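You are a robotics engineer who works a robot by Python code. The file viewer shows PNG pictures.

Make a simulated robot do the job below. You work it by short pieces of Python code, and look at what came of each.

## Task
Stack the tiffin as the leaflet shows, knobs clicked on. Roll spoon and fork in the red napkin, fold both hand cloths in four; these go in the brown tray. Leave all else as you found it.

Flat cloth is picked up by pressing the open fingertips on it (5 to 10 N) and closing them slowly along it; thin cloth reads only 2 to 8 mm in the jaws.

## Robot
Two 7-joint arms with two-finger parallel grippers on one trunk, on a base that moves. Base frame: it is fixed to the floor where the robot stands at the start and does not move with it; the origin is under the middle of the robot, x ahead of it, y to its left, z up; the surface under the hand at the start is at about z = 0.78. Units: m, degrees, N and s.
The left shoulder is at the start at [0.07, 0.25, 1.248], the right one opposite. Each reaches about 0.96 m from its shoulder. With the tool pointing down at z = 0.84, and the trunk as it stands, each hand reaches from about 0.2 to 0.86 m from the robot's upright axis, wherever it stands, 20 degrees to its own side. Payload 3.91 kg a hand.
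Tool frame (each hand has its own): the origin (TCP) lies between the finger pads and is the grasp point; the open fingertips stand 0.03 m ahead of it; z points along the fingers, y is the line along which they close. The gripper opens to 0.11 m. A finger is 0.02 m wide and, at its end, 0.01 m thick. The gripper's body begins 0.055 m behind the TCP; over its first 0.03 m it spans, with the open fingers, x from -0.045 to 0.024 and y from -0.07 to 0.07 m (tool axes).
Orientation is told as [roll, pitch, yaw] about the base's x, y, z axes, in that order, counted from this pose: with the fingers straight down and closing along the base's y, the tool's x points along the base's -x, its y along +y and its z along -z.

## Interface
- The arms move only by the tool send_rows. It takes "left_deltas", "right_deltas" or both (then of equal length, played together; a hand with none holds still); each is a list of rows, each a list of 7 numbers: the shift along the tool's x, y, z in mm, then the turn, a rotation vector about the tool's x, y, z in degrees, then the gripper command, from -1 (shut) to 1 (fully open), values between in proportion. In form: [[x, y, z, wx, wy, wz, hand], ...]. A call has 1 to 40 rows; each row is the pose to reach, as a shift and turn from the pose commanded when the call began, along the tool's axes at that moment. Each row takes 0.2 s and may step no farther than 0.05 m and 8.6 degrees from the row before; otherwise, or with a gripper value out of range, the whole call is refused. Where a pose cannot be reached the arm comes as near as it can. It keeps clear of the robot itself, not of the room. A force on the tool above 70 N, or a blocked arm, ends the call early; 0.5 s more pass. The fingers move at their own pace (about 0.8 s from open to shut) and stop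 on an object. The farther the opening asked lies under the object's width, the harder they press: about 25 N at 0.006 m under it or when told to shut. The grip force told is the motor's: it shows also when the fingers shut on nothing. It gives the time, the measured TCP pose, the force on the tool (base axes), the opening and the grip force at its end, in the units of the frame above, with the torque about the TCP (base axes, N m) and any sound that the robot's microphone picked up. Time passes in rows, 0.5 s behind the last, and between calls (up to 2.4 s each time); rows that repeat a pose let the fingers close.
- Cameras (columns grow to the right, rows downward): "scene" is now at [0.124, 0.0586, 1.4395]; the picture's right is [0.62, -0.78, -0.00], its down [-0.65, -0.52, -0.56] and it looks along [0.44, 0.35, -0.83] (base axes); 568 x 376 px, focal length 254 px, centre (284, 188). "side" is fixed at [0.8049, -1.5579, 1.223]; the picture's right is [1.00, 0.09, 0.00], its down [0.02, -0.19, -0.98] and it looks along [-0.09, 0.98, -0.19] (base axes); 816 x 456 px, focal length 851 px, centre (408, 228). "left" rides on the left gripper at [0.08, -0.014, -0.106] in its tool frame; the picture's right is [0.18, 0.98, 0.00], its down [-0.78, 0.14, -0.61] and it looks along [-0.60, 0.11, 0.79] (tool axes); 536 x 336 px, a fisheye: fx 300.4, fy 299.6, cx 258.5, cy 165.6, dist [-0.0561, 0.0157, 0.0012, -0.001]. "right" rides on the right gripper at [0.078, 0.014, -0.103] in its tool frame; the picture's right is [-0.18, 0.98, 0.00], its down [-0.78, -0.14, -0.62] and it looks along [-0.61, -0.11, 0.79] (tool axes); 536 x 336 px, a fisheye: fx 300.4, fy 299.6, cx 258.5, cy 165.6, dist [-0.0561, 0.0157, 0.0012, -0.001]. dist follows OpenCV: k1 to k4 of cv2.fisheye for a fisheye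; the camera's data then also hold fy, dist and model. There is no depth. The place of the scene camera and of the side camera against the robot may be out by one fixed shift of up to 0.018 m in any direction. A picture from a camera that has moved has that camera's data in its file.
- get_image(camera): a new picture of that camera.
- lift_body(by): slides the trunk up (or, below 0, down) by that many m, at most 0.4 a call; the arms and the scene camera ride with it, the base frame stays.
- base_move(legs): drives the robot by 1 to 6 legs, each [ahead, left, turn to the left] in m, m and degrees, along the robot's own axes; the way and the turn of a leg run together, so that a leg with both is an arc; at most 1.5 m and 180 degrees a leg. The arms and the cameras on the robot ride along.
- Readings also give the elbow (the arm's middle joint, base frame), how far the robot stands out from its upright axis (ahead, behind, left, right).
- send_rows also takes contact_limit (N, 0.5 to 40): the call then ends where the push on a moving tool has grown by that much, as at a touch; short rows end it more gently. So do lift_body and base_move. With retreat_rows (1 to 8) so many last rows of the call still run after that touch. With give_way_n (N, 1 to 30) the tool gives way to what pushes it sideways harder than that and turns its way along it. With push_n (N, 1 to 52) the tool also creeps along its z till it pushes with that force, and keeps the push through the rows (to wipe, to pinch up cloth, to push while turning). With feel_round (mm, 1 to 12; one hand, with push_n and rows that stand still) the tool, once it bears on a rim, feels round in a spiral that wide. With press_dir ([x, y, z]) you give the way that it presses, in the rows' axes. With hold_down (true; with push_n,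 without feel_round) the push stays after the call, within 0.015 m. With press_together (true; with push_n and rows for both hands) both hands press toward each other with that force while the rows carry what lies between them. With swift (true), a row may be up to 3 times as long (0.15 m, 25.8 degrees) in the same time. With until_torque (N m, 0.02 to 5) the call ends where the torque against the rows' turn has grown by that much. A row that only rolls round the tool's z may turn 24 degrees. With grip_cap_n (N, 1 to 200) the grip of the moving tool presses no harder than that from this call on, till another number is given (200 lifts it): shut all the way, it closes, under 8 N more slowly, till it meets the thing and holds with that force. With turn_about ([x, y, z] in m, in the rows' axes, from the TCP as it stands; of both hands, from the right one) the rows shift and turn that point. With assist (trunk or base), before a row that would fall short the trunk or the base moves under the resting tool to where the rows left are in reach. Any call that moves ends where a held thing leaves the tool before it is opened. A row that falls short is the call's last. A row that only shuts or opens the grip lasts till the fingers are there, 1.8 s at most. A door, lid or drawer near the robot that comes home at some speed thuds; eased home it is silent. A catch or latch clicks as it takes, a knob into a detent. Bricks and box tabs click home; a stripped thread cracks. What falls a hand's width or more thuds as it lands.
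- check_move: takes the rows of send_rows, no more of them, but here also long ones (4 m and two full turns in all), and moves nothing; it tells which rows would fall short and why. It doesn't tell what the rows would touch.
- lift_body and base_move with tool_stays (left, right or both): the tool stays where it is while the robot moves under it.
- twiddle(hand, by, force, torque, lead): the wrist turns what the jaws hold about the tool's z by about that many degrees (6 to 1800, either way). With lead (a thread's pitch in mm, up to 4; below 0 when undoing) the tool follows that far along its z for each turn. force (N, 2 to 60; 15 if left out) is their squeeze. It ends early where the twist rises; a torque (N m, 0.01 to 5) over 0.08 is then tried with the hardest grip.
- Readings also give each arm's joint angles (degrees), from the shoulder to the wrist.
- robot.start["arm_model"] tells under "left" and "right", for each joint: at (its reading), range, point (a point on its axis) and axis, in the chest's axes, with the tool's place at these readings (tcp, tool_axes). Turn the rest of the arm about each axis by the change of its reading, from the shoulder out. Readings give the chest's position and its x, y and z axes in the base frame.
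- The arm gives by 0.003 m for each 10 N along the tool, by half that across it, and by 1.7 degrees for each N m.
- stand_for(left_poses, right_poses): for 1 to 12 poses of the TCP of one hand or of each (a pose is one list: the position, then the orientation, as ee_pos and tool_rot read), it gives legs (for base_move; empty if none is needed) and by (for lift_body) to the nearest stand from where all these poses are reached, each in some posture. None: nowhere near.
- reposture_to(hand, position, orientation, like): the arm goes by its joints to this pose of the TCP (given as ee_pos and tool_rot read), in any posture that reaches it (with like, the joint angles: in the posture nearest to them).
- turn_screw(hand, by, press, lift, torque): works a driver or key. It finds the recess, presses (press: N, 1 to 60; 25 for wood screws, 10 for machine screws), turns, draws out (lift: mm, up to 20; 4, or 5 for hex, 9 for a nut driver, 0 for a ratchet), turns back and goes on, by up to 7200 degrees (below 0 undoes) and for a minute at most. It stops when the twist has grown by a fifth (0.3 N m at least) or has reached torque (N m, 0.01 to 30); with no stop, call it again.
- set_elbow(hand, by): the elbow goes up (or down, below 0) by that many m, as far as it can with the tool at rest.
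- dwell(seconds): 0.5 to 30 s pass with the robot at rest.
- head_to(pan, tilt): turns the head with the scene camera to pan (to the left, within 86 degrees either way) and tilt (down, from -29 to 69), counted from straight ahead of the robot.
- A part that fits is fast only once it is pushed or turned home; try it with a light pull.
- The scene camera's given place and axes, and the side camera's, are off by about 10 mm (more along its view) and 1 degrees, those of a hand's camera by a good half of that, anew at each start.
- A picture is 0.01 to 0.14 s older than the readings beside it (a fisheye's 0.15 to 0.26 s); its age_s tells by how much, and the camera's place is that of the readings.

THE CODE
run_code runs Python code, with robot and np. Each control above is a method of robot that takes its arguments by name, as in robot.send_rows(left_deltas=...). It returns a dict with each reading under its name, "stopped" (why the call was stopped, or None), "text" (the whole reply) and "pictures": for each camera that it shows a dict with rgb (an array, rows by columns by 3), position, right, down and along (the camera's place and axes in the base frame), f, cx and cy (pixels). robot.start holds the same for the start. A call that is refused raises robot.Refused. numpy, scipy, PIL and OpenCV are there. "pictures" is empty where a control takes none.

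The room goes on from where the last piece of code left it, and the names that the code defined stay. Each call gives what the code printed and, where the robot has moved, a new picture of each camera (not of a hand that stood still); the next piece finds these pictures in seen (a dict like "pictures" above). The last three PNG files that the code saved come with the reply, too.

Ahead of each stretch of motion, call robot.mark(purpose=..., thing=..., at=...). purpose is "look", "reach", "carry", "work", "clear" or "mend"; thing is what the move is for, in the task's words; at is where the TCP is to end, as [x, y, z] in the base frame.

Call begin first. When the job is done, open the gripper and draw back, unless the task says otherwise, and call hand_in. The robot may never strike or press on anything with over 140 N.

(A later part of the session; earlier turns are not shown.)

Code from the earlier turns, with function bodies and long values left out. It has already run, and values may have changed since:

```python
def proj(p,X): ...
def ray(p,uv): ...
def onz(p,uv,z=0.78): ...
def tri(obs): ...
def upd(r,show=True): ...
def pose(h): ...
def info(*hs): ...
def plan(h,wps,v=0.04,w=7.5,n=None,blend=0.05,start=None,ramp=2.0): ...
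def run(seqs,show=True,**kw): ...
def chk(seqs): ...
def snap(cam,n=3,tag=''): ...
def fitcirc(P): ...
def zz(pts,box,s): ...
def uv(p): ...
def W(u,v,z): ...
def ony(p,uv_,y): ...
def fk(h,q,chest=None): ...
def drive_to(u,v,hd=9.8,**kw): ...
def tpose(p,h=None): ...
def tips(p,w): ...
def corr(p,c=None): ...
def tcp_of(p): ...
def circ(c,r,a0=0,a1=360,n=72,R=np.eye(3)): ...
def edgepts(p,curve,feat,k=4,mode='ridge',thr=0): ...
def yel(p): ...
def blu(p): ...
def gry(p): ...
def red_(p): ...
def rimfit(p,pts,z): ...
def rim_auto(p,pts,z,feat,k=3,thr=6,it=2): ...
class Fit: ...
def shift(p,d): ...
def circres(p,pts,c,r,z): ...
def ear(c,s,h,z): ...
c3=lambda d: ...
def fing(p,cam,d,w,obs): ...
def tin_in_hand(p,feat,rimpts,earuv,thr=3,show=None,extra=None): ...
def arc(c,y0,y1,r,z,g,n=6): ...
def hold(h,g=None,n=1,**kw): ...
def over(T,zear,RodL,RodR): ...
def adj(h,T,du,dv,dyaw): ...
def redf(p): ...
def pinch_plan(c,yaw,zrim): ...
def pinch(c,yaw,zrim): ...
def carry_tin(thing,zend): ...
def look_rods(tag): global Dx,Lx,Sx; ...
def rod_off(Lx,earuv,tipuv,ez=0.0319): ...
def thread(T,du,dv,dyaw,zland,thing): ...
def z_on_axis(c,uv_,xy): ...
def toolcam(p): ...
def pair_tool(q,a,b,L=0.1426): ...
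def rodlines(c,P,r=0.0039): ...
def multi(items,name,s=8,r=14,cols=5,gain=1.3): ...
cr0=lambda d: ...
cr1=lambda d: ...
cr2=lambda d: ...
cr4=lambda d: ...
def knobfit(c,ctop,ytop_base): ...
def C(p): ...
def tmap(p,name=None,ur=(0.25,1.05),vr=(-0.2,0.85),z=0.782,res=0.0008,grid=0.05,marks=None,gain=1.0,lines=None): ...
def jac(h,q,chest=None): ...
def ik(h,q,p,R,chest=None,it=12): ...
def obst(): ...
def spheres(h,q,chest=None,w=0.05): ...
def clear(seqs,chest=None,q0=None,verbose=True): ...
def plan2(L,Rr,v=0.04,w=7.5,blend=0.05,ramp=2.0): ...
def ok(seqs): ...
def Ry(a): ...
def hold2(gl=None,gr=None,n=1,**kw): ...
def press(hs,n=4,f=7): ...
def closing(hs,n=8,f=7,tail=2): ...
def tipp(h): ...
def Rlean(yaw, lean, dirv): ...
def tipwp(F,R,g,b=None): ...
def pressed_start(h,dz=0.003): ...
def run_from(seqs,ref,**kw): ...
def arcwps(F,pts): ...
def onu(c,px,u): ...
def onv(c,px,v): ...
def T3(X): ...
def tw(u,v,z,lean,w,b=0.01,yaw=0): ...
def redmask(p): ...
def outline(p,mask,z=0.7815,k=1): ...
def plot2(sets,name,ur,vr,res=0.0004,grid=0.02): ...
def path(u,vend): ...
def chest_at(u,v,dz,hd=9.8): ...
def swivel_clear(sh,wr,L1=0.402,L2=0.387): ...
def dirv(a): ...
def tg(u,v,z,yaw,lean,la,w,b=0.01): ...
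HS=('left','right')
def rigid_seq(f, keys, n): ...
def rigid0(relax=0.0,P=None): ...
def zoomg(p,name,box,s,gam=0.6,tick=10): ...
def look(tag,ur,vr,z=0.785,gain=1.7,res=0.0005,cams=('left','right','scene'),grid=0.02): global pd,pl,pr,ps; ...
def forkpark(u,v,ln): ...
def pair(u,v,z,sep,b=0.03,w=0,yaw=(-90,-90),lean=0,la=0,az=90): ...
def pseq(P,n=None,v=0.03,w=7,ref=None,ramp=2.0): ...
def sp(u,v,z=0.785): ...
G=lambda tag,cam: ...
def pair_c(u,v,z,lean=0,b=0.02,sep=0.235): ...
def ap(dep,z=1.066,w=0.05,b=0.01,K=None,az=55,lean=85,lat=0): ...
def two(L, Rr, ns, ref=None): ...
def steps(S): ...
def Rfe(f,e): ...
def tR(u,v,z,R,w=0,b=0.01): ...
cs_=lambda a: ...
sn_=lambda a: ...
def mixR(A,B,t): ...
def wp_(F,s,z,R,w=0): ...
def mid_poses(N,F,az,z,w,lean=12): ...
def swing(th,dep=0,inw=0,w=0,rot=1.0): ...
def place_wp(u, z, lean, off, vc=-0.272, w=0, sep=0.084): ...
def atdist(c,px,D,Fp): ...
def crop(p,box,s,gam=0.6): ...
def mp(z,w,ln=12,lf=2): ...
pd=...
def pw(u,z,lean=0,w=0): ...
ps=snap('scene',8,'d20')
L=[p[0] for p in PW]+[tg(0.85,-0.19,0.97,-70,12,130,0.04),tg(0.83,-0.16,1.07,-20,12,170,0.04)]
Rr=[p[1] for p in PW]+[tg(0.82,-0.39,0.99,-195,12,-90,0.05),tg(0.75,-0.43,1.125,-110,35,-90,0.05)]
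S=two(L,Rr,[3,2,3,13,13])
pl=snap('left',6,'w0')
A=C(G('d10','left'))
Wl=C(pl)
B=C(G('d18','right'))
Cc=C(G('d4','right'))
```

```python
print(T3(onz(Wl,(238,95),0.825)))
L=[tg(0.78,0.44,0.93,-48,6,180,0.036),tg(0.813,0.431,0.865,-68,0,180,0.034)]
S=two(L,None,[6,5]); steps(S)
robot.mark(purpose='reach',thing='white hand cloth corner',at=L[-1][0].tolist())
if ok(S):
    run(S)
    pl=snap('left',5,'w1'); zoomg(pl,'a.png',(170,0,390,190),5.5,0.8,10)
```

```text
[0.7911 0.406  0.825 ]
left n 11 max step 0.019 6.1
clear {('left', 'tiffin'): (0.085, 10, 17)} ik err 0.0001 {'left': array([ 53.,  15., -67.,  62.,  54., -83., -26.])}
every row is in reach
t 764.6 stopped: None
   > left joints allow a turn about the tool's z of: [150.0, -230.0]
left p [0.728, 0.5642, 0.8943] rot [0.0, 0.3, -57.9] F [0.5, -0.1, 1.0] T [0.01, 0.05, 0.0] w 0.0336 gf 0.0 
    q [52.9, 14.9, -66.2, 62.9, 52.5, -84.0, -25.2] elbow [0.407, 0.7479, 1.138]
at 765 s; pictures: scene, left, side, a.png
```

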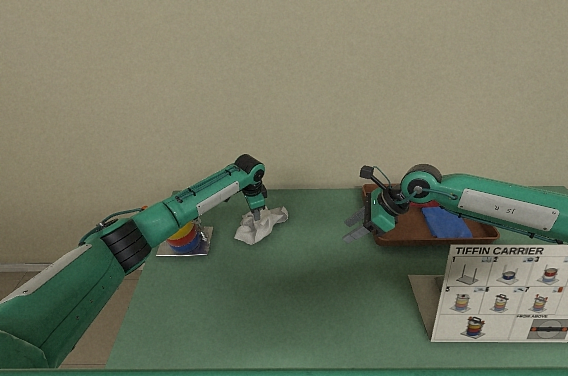

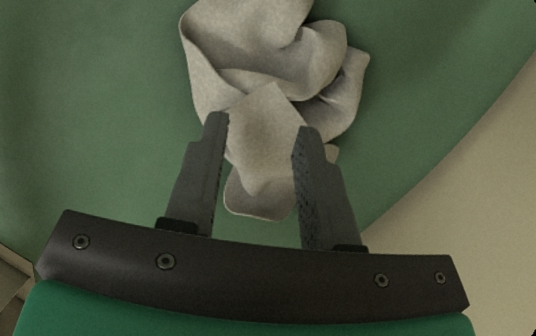

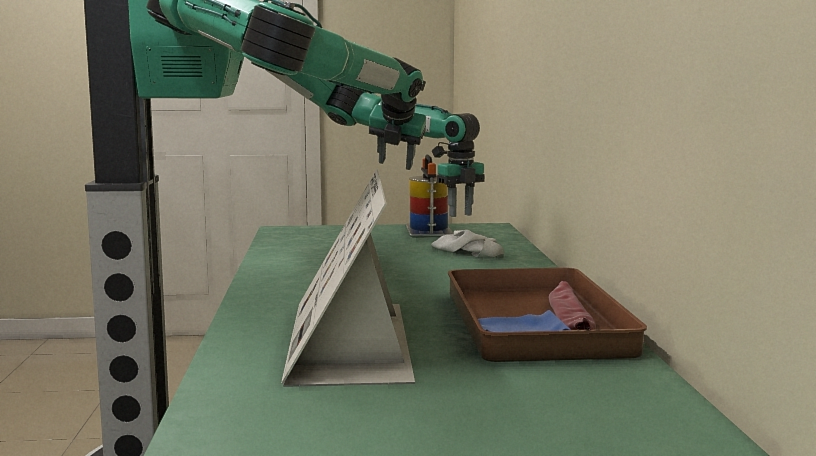

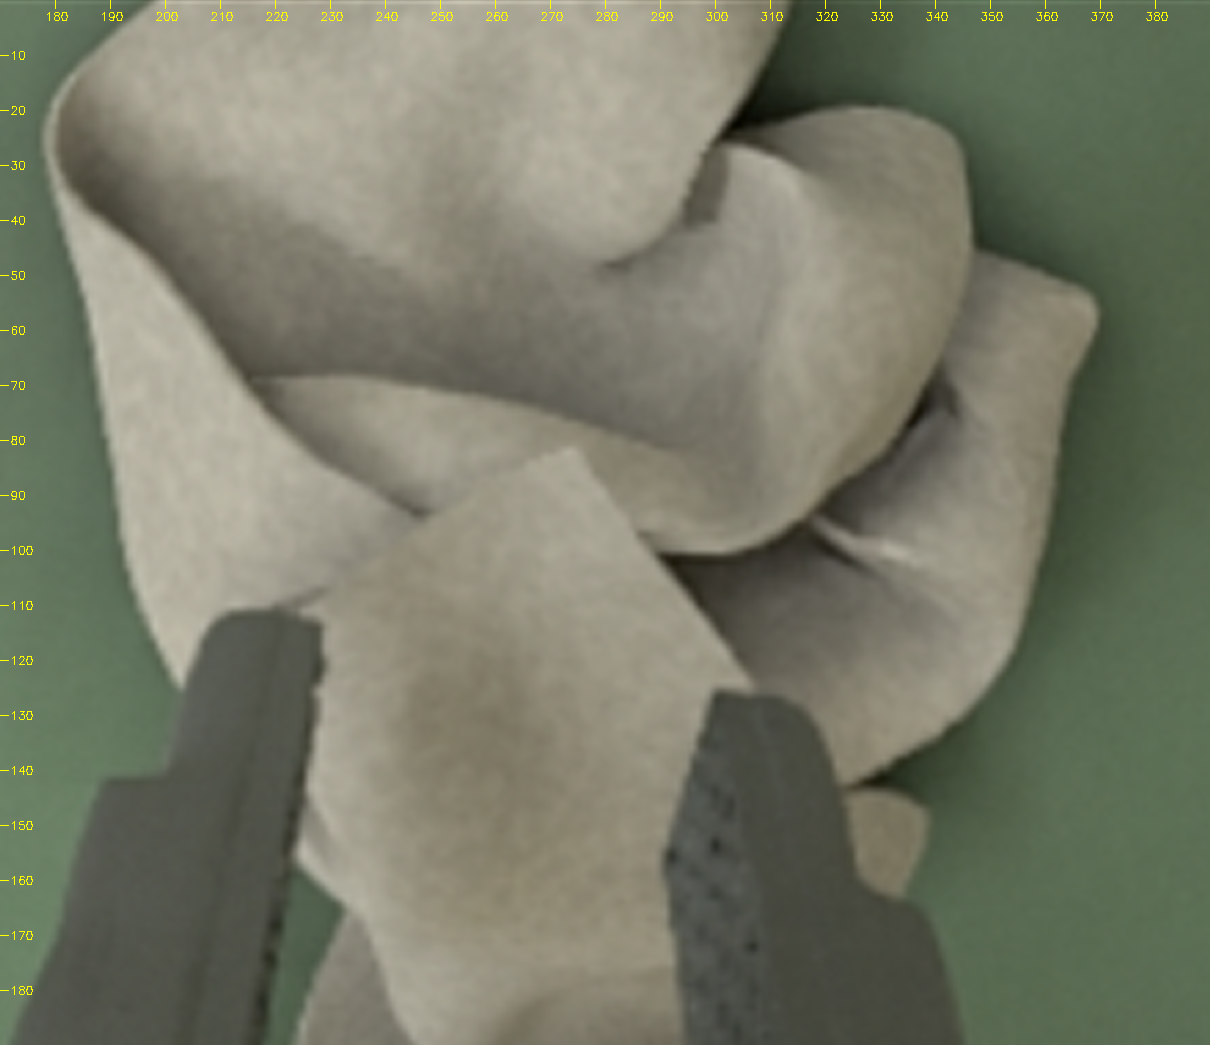

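```python
W1=C(pl)
for k,(a,b) in {'corner':((277,102),(274.5,81.5)),'junction':((258.5,75),(215,69)),'cusp':((284,120),(316,93)),'dome cusp':((286,82),(279,48.5)),'tipL':((319,117),(369,55))}.items():
    X,e=tri([(Wl,a),(W1,b)]); print(k,T3(X),e)
# curves: intersect rays of one picture with a polyline in the other
def on_curve(ca,px,cb,poly):
    d=ray(ca,px); o=np.asarray(ca['position']); ts=np.linspace(0.08,0.45,1500); X=o+ts[:,None]*d; q=proj(cb,X)
    P=np.array(poly,float); PP=np.vstack([np.linspace(P[i],P[i+1],60) for i in range(len(P)-1)])
    D=np.linalg.norm(q[:,None]-PP[None],axis=2).min(1); i=D.argmin(); return T3(X[i]),round(D[i],2)
e1=[(274.5,81.5),(247,94),(230,107),(221,111)]; e2=[(274.5,81.5),(286,97),(307,125)]
for px in [(268,100),(258,99),(250,100)]: print('edge1',px,on_curve(Wl,px,W1,e1))
for px in [(275,109),(273,116),(271,124)]: print('edge2',px,on_curve(Wl,px,W1,e2))
rid=[(215,69),(235,68),(262,73),(292,82)]
for px in [(265,82),(272,92),(277,100)]: print('ridge',px,on_curve(Wl,px,W1,rid))
fe=[(183,35),(200,52),(215,70),(228,83),(247,94)]
for px in [(259,60),(258,85),(258,95)]: print('free edge',px,on_curve(Wl,px,W1,fe))
```

```text
corner [0.815  0.4445 0.8148] [array([-0.1,  0.1]), array([-0. , -0.2])]
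junction [0.7793 0.4297 0.8097] [array([0.1, 0. ]), array([-0.1,  0. ])]
cusp [0.8438 0.4509 0.8124] [array([ 1.2, -0.9]), array([-0.5,  2.5])]
dome cusp [0.8116 0.4576 0.7814] [array([ 0.3, -0.1]), array([-0.2,  0.5])]
tipL [0.8653 0.4945 0.7902] [array([ 0.4, -0.2]), array([-0.3,  0.7])]
edge1 (268, 100) (array([0.8091, 0.4353, 0.8167]), np.float64(0.06))
edge1 (258, 99) (array([0.8025, 0.4253, 0.8215]), np.float64(0.06))
edge1 (250, 100) (array([0.7971, 0.4178, 0.8286]), np.float64(0.03))
edge2 (275, 109) (array([0.8238, 0.4412, 0.8158]), np.float64(0.08))
edge2 (273, 116) (array([0.8333, 0.4376, 0.8166]), np.float64(0.13))
edge2 (271, 124) (array([0.8441, 0.4338, 0.8178]), np.float64(0.15))
ridge (265, 82) (array([0.8208, 0.4308, 0.7625]), np.float64(0.04))
ridge (272, 92) (array([0.8219, 0.4389, 0.7847]), np.float64(0.05))
ridge (277, 100) (array([0.8291, 0.4438, 0.7925]), np.float64(0.03))
free edge (259, 60) (array([0.765 , 0.4325, 0.8022]), np.float64(0.12))
free edge (258, 85) (array([0.7897, 0.4274, 0.8133]), np.float64(0.06))
free edge (258, 95) (array([0.8068, 0.4245, 0.8082]), np.float64(0.49))
at 765 s; pictures: none, as the robot has not moved
```

```python
K=W(0.815,0.4445,0.815); P=T3(K+dirv(-71.5)*0.018)
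L=[tg(P[0],P[1],0.835,-71,0,180,0.043),tg(P[0],P[1],0.8115,-71.5,0,180,0.044)]
S={'left':plan('left',L,v=0.018)}; steps(S)
robot.mark(purpose='reach',thing='white hand cloth corner',at=L[-1][0].tolist())
run(S)
pl=snap('left',4,'w2'); zoomg(pl,'a.png',(170,40,370,220),6,0.8,10); pd=snap('side',4,'w2'); zoomg(pd,'b.png',(425,205,515,265),12,0.8,5)
```

```text
left n 5 max step 0.018 1.5
t 766.0 stopped: None
   > left joints allow a turn about the tool's z of: [140.0, -230.0]
left p [0.7365, 0.5596, 0.8414] rot [-0.2, 0.1, -61.8] F [0.8, -0.1, 1.3] T [0.02, 0.1, 0.0] w 0.0428 gf 0.0 
    q [51.5, 10.5, -67.2, 52.1, 51.7, -77.3, -33.3] elbow [0.41, 0.7179, 1.1271]
at 766 s; pictures: scene, left, side, a.png, b.png
```

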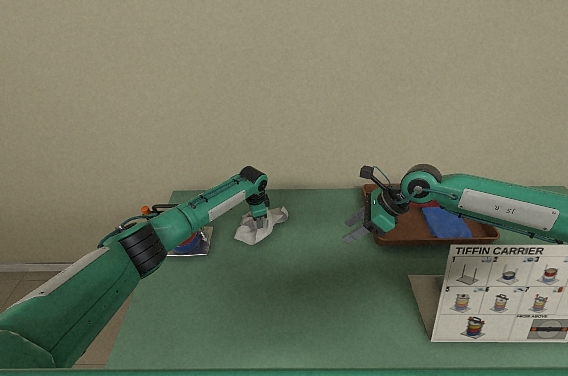

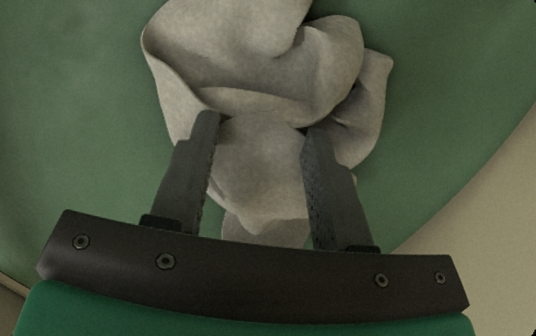

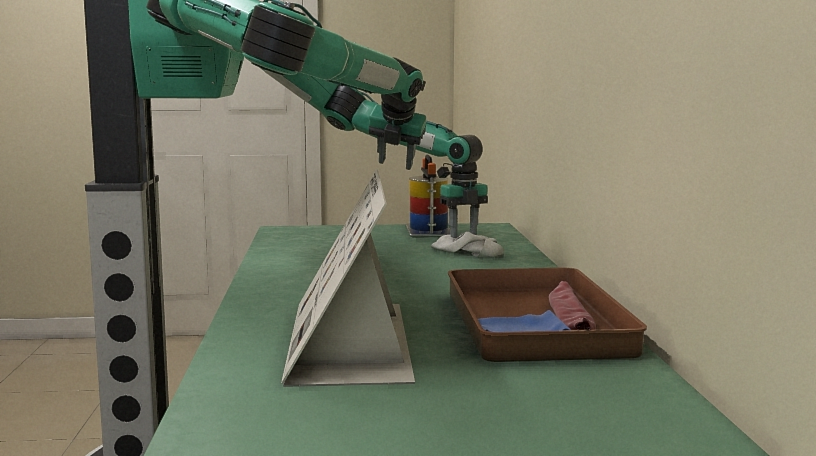

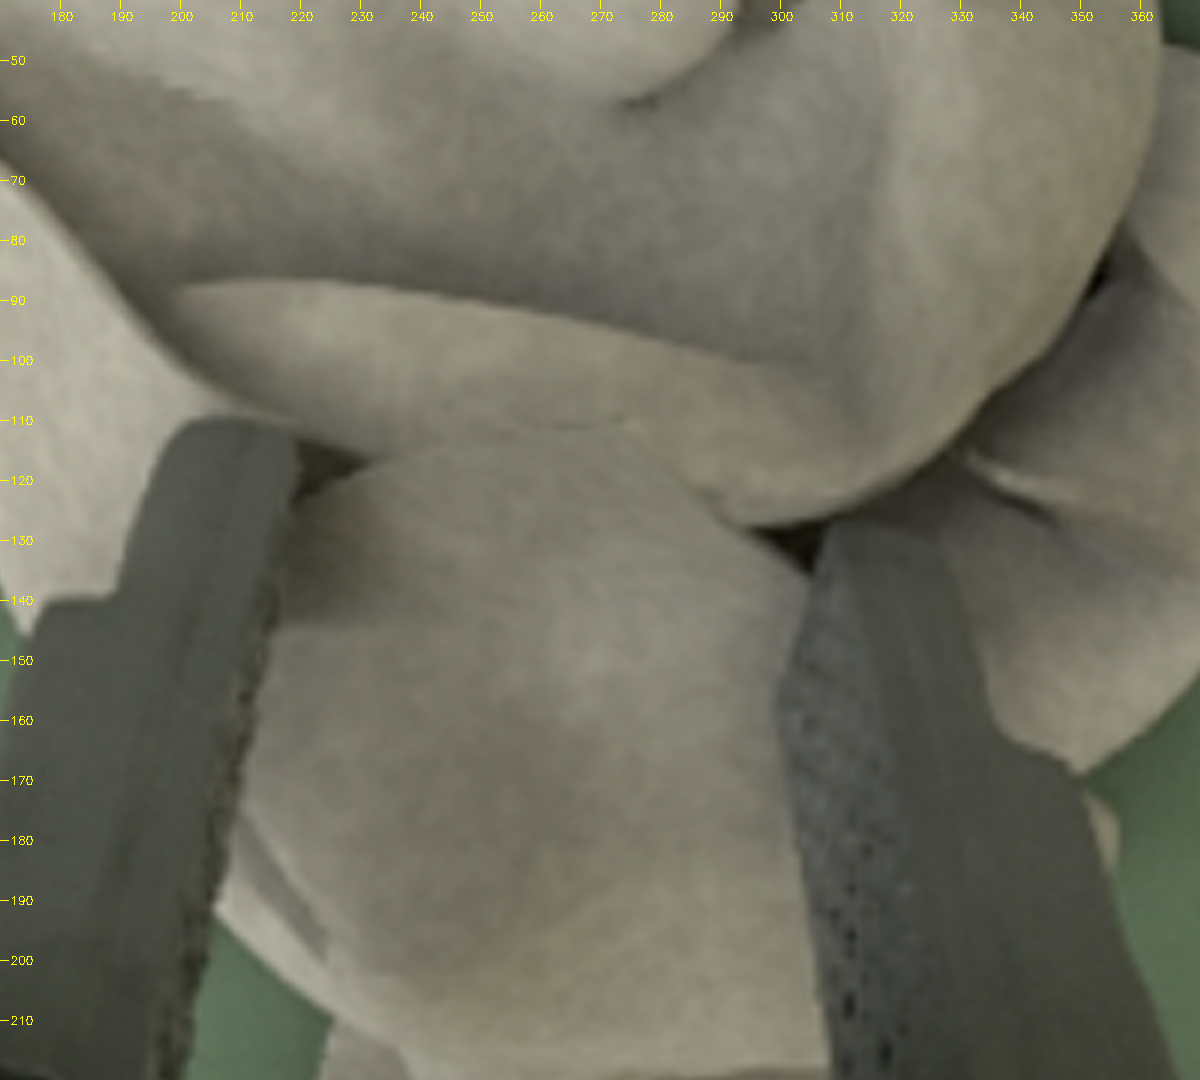

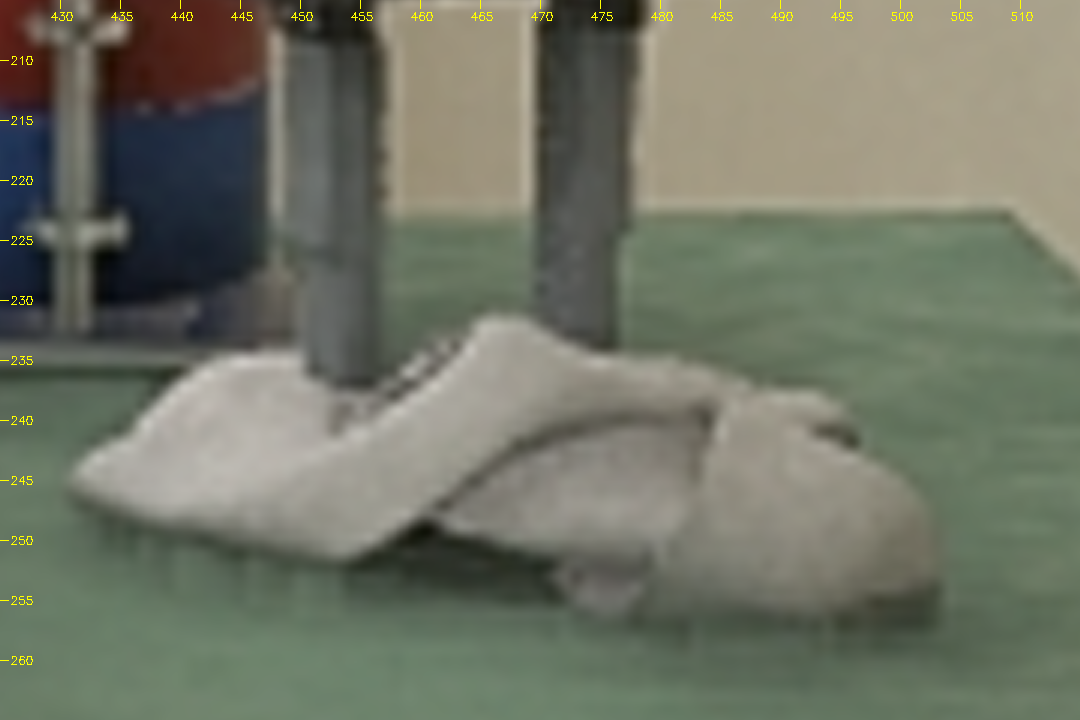

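```python
robot.mark(purpose='work',thing='white hand cloth corner',at=pose('left')[0].tolist())
seq=[tg(P[0],P[1],z,-71.5,0,180,w)[:3] for z,w in[(0.8095,0.038),(0.8085,0.031),(0.808,0.024),(0.808,0.016),(0.808,0),(0.808,0),(0.808,0),(0.808,0)]]
run({'left':seq},grip_cap_n=22)
pl=snap('left',4,'w3'); zoomg(pl,'a.png',(170,40,370,220),6,0.8,10); pd=snap('side',4,'w3'); zoomg(pd,'b.png',(425,205,515,265),12,0.8,5)
```

```text
t 769.0 stopped: None
   > left joints allow a turn about the tool's z of: [140.0, -230.0]
left p [0.7355, 0.5615, 0.8378] rot [0.3, -0.1, -61.8] F [0.5, -0.2, 1.3] T [0.02, 0.07, -0.01] w 0.0024 gf 24.4 
    q [51.2, 10.8, -67.2, 52.4, 51.3, -76.7, -33.2] elbow [0.4079, 0.7189, 1.125]
at 769 s; pictures: scene, left, side, a.png, b.png
```

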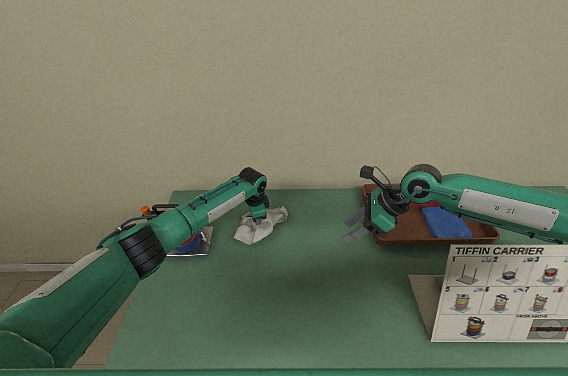

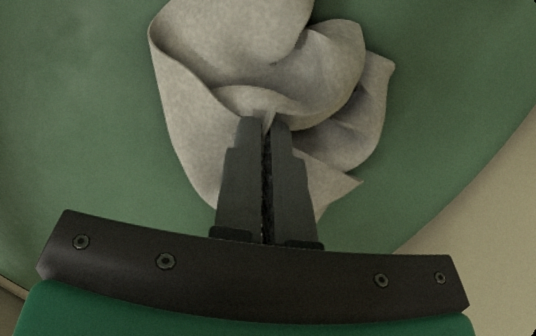

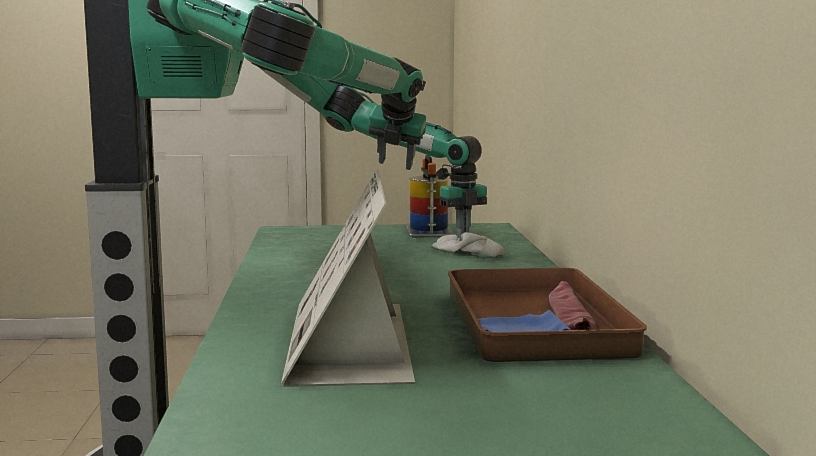

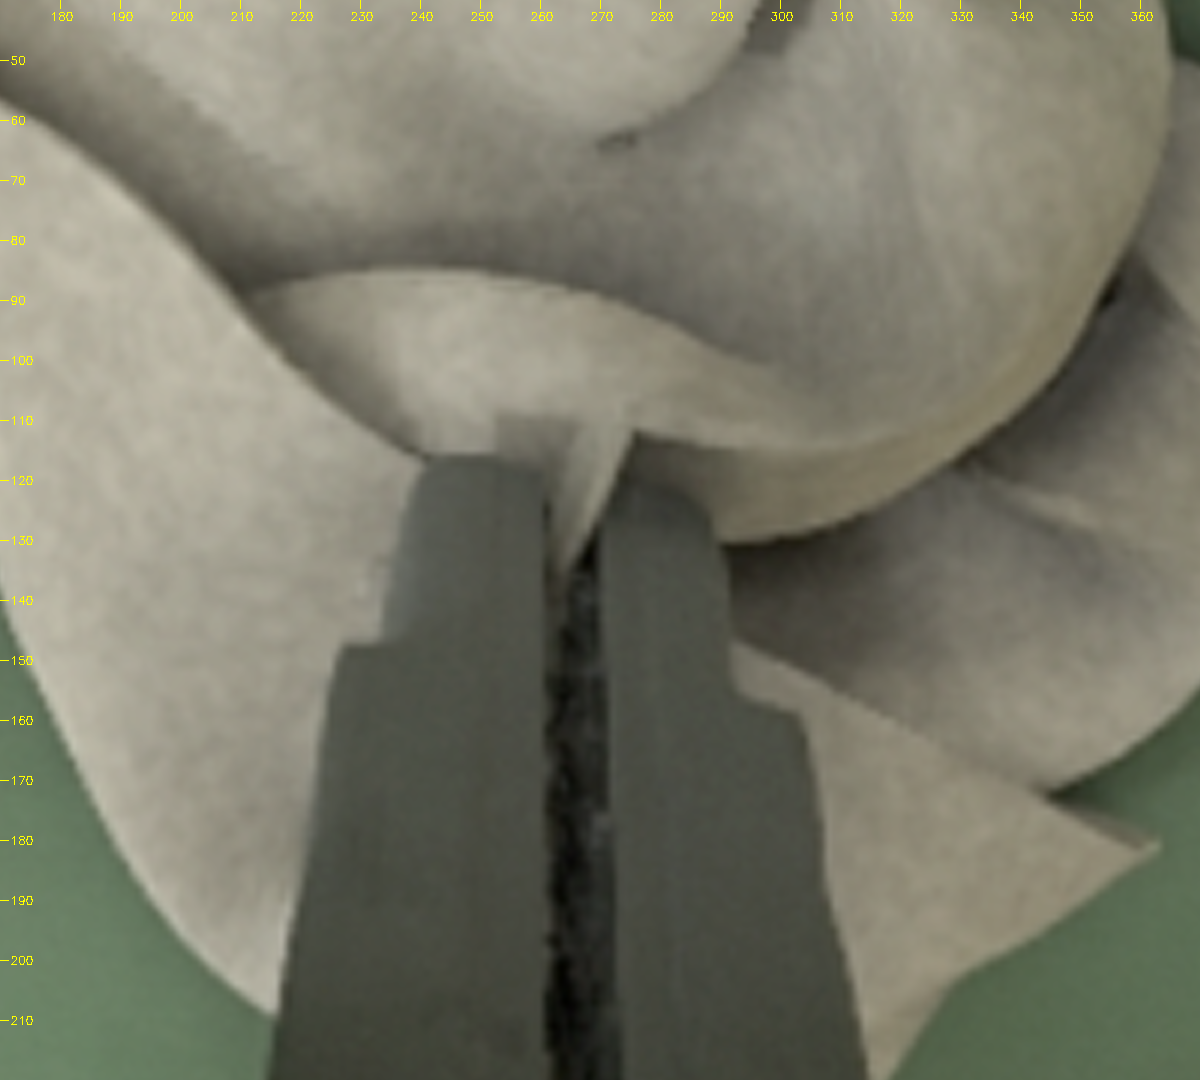

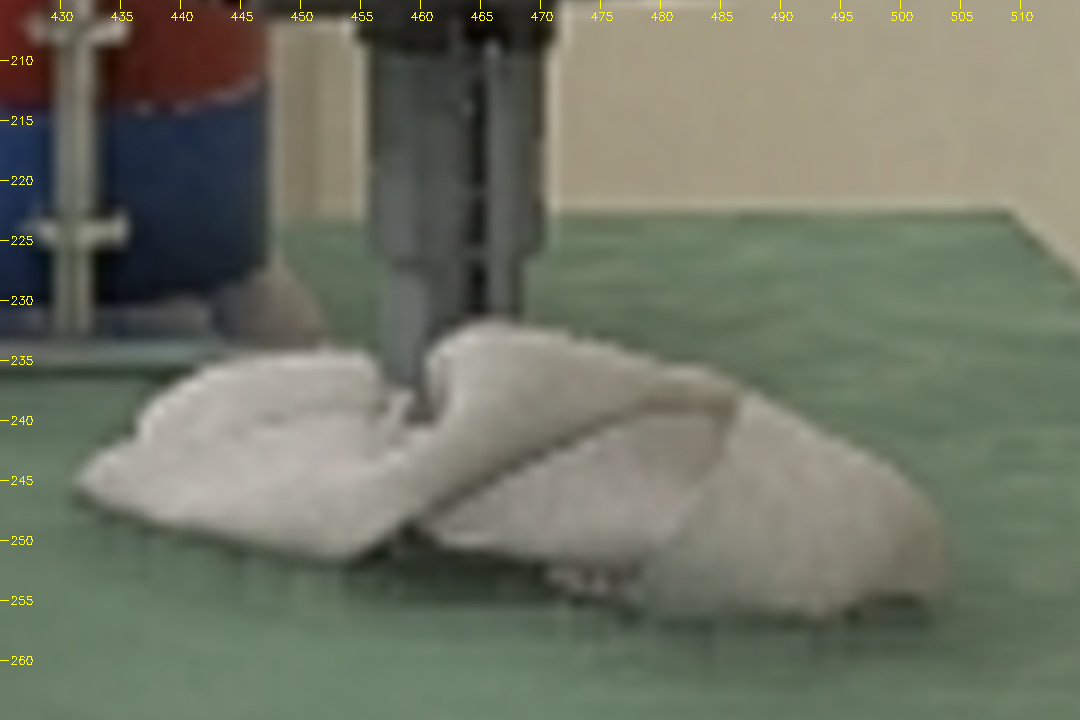

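```python
L=[tg(0.81,0.427,0.92,-73,0,45,0),tg(0.71,0.44,1.13,-100,5,45,0),tg(0.56,0.47,1.26,-140,10,40,0)]
Rr=[tg(0.61,0.175,1.035,-105,42,-90,0.05),tg(0.56,0.19,1.05,-95,62,-88,0.05),tg(0.54,0.25,1.06,-85,80,-85,0.05)]
S=two(L,Rr,[6,8,9]); steps(S)
robot.mark(purpose='carry',thing='white hand cloth',at=L[-1][0].tolist())
if ok(S): run(S)
pl=snap('left',2,'w4'); pr=snap('right',2,'w4'); ps=snap('scene',4,'w4'); pd=snap('side',3,'w4')
zoomg(ps,'a.png',(150,170,330,350),5.5,0.8,10); zoomg(pr,'b.png',(130,0,400,200),4.5,0.7,10); zoomg(pl,'c.png',(170,0,370,140),6,0.7,10)
```

```text
left n 23 max step 0.036 5.4
right n 23 max step 0.009 3.4
[0.381, 0.376, 0.368, 0.36, 0.352, 0.345, 0.338, 0.329, 0.321, 0.313, 0.308, 0.304, 0.303, 0.302, 0.302, 0.301, 0.301, 0.3, 0.299, 0.298, 0.298, 0.298, 0.298]
clear {('left', 'tiffin'): (0.085, 1, 17), ('right', 'leaflet'): (0.068, 19, 14)} ik err 0.0002 {'left': array([  73.,   37.,  -51.,  124.,  104., -115.,  -52.]), 'right': array([ 35.,  59., -68., 116., -37.,  39., -97.])}
every row is in reach
t 774.5 stopped: None
   > left joints allow a turn about the tool's z of: [120.0, -260.0]
   > right joints allow a turn about the tool's z of: [330.0, -100.0]
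left p [0.4755, 0.5659, 1.2892] rot [0.4, -10.2, -130.2] F [0.6, -0.2, 0.7] T [0.05, 0.05, 0.02] w 0.0026 gf 25.0 
    q [87.9, 43.5, -68.0, 123.6, 109.0, -102.0, -56.2] elbow [0.3639, 0.919, 1.361]
right p [0.4971, 0.3104, 1.0656] rot [0.1, 79.8, -75.2] F [0.6, 0.0, 0.1] T [0.02, 0.02, 0.05] w 0.05 gf 0.1 
    q [34.1, 59.4, -67.3, 117.0, -37.8, 38.7, -96.1] elbow [0.3761, -0.1911, 1.1869]
at 777 s; pictures: scene, right, left, side, a.png, b.png, c.png
```

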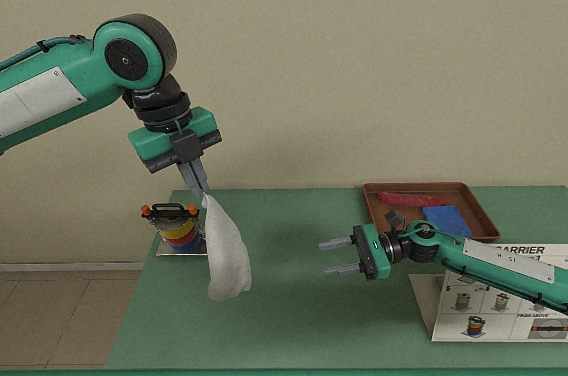

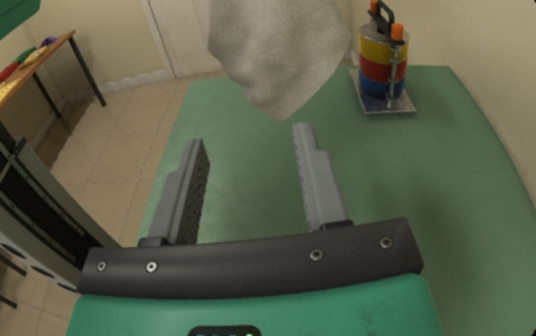

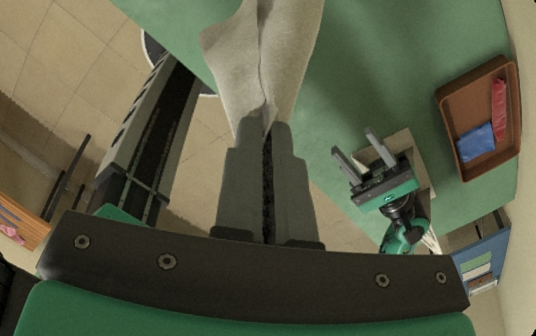

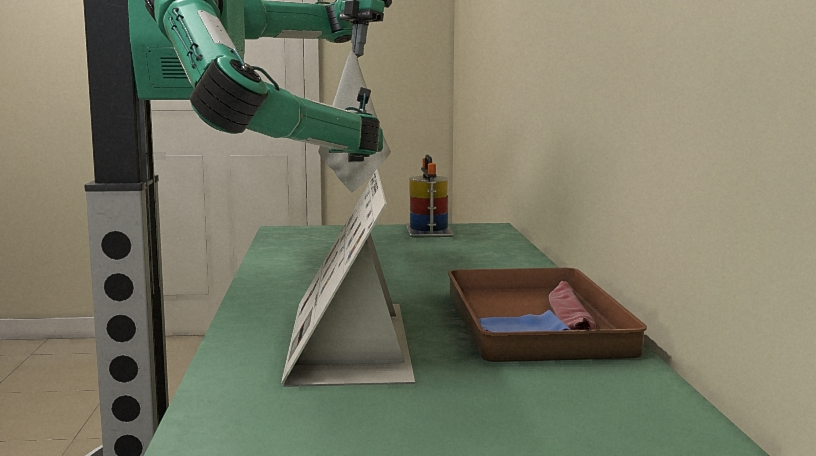

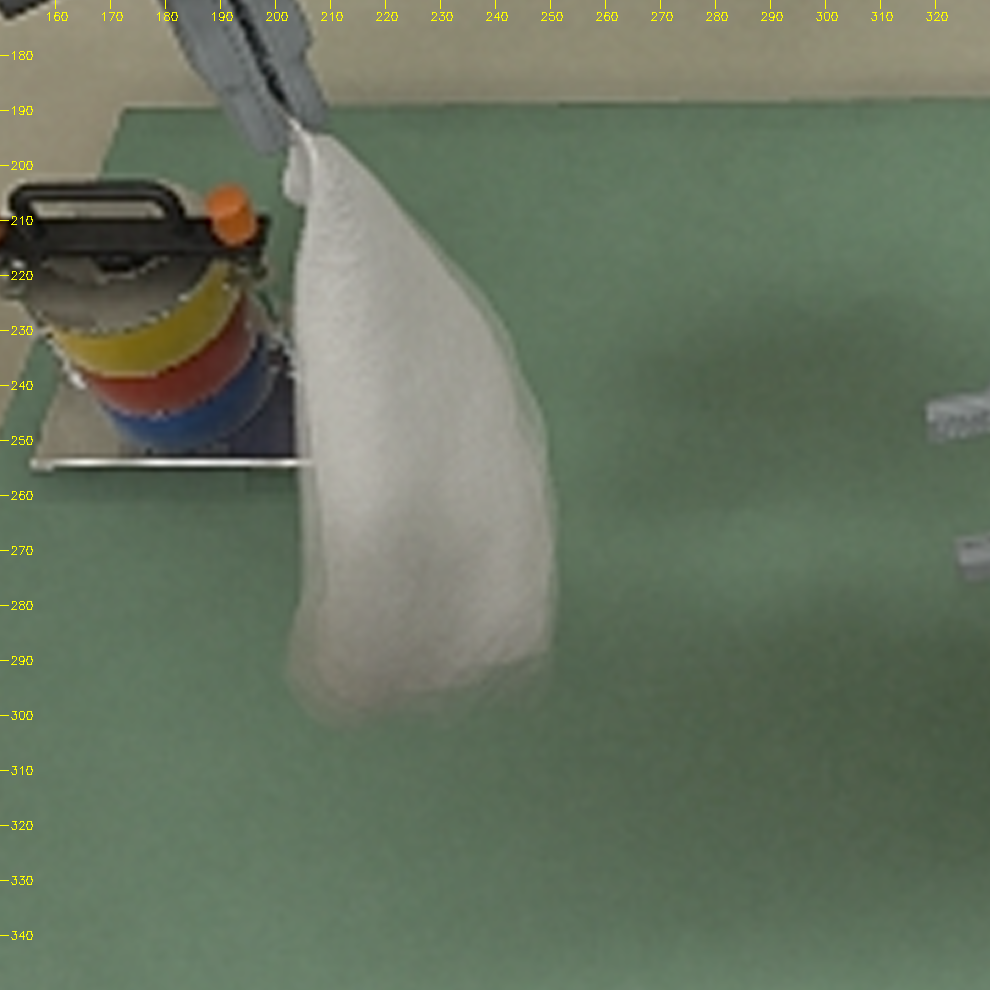

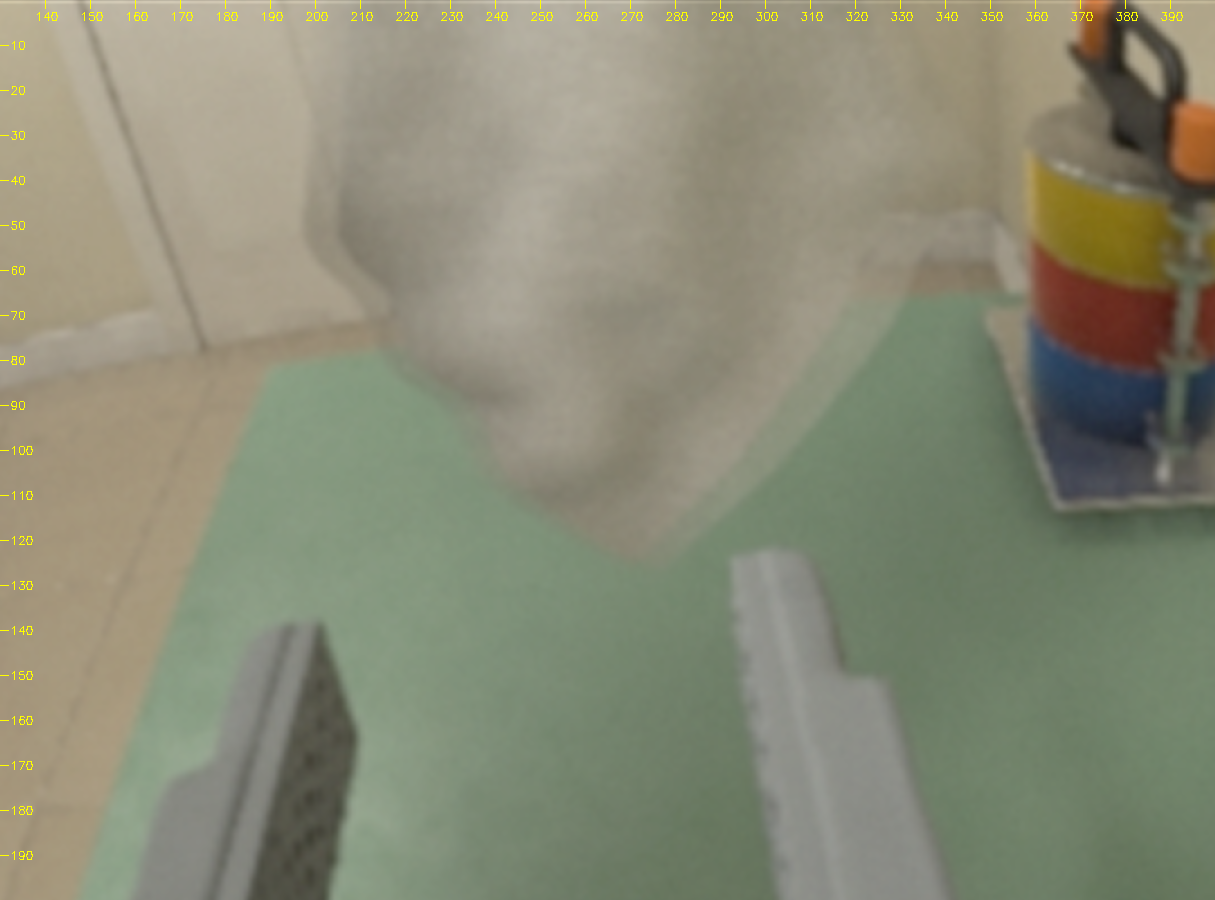

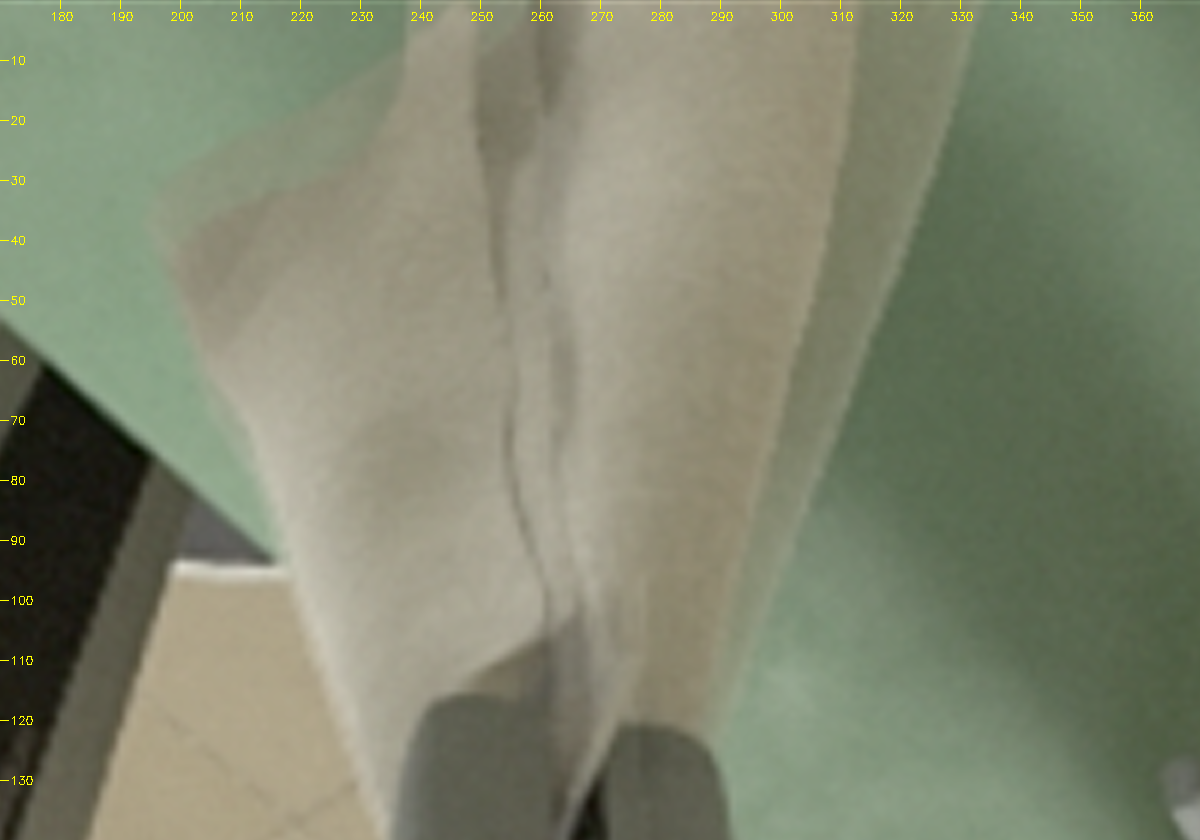

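```python
a=snap('left',1,'w5'); b=snap('left',1,'w5'); print(np.abs(a['rgb'][:120,190:340].astype(float)-b['rgb'][:120,190:340]).mean())
pl=snap('left',3,'w5'); pr=snap('right',3,'w5'); ps=snap('scene',4,'w5'); pd=snap('side',4,'w5')
zoomg(pd,'a.png',(305,40,405,200),6.5,0.8,10); zoomg(pr,'b.png',(170,0,380,140),5.5,0.8,10); zoomg(pl,'c.png',(170,0,370,140),6,0.8,10)
```

```text
13.410222222222222
at 782 s; pictures: a.png, b.png, c.png
```

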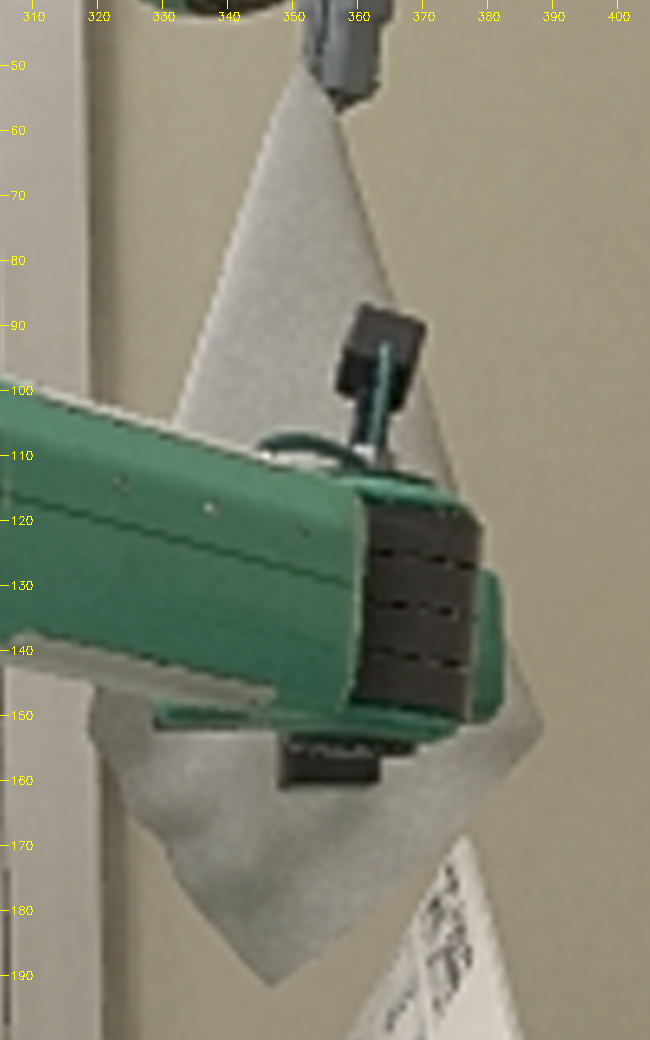

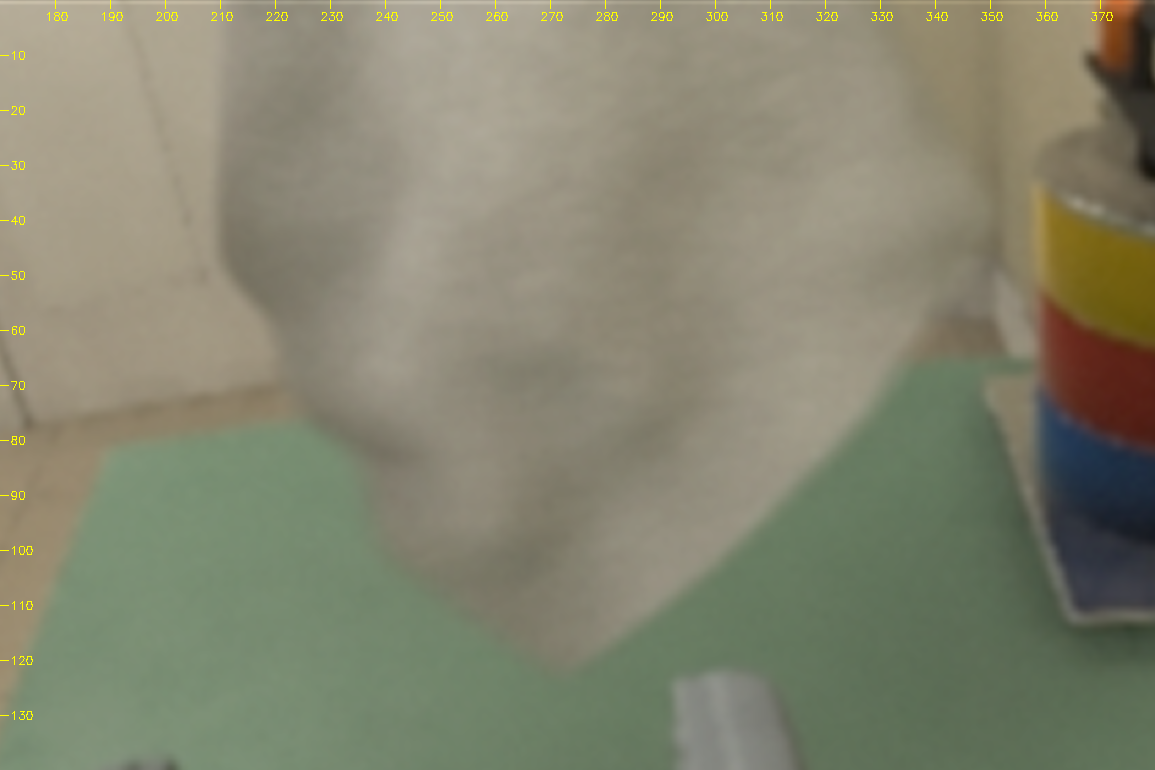

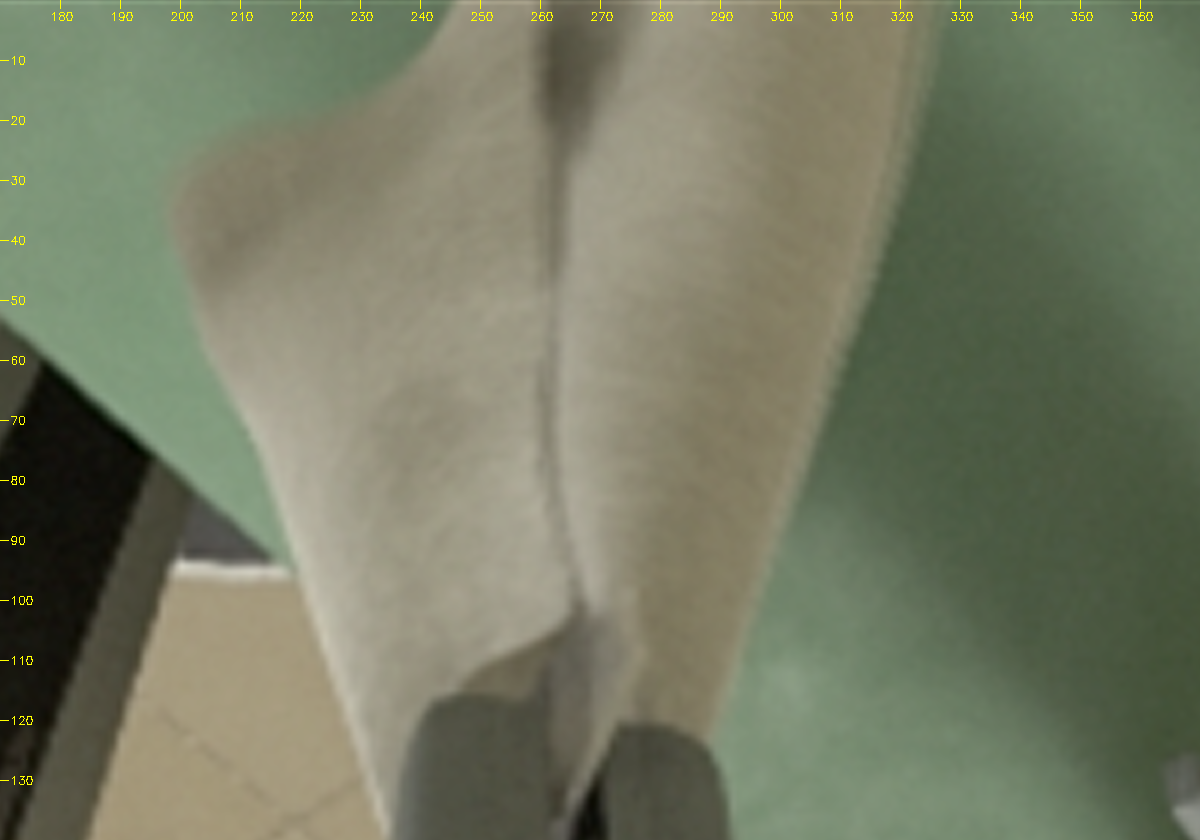

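```python
L=[tg(0.54,0.47,1.27,-192,9,-12,0),tg(0.52,0.465,1.28,-243,7,-63,0)]
Rr=[tg(0.59,0.27,1.075,-68,82,-68,0.05),tg(0.635,0.325,1.075,-50,85,-50,0.045)]
S=two(L,Rr,[9,9]); steps(S)
robot.mark(purpose='reach',thing='white hand cloth second corner',at=Rr[-1][0].tolist())
if ok(S):
    run(S)
    for i in range(3): a=snap('left',1,'tmp')
    pl=snap('left',1,'w6'); pr=snap('right',1,'w6'); ps=snap('scene',2,'w6'); pd=snap('side',2,'w6')
    zoomg(ps,'a.png',(160,170,340,340),5.5,0.8,10); zoomg(pr,'b.png',(130,0,400,200),4.5,0.7,10); zoomg(pl,'c.png',(170,0,370,140),6,0.8,10)
```

```text
left n 18 max step 0.003 6.8
right n 18 max step 0.011 2.3
[0.299, 0.297, 0.295, 0.293, 0.29, 0.288, 0.286, 0.285, 0.284, 0.283, 0.282, 0.28, 0.279, 0.277, 0.276, 0.275, 0.274, 0.274]
clear {('right', 'leaflet'): (0.057, 8, 11)} ik err 0.0002 {'left': array([  90.,   34.,  -65.,  128.,  110., -115., -145.]), 'right': array([ 54.,  28., -72.,  76., -35.,  84., -97.])}
every row is in reach
t 786.1 stopped: None
   > left joints allow a turn about the tool's z of: [20.0, -360.0]
   > right joints allow a turn about the tool's z of: [310.0, -90.0]
left p [0.4351, 0.5431, 1.31] rot [0.1, -7.4, 126.8] F [0.8, -0.1, 0.7] T [0.0, 0.08, 0.04] w 0.0026 gf 25.2 
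    q [101.9, 36.6, -78.4, 128.5, 113.1, -104.6, -147.8] elbow [0.3921, 0.885, 1.4402]
right p [0.5929, 0.4091, 1.0783] rot [1.0, 85.2, -39.2] F [0.7, -0.4, 0.0] T [0.04, 0.02, -0.03] w 0.044 gf 0.0 
    q [53.6, 28.4, -72.1, 77.0, -34.7, 83.8, -97.8] elbow [0.5111, -0.0039, 1.159]
at 788 s; pictures: scene, right, left, side, a.png, b.png, c.png
```

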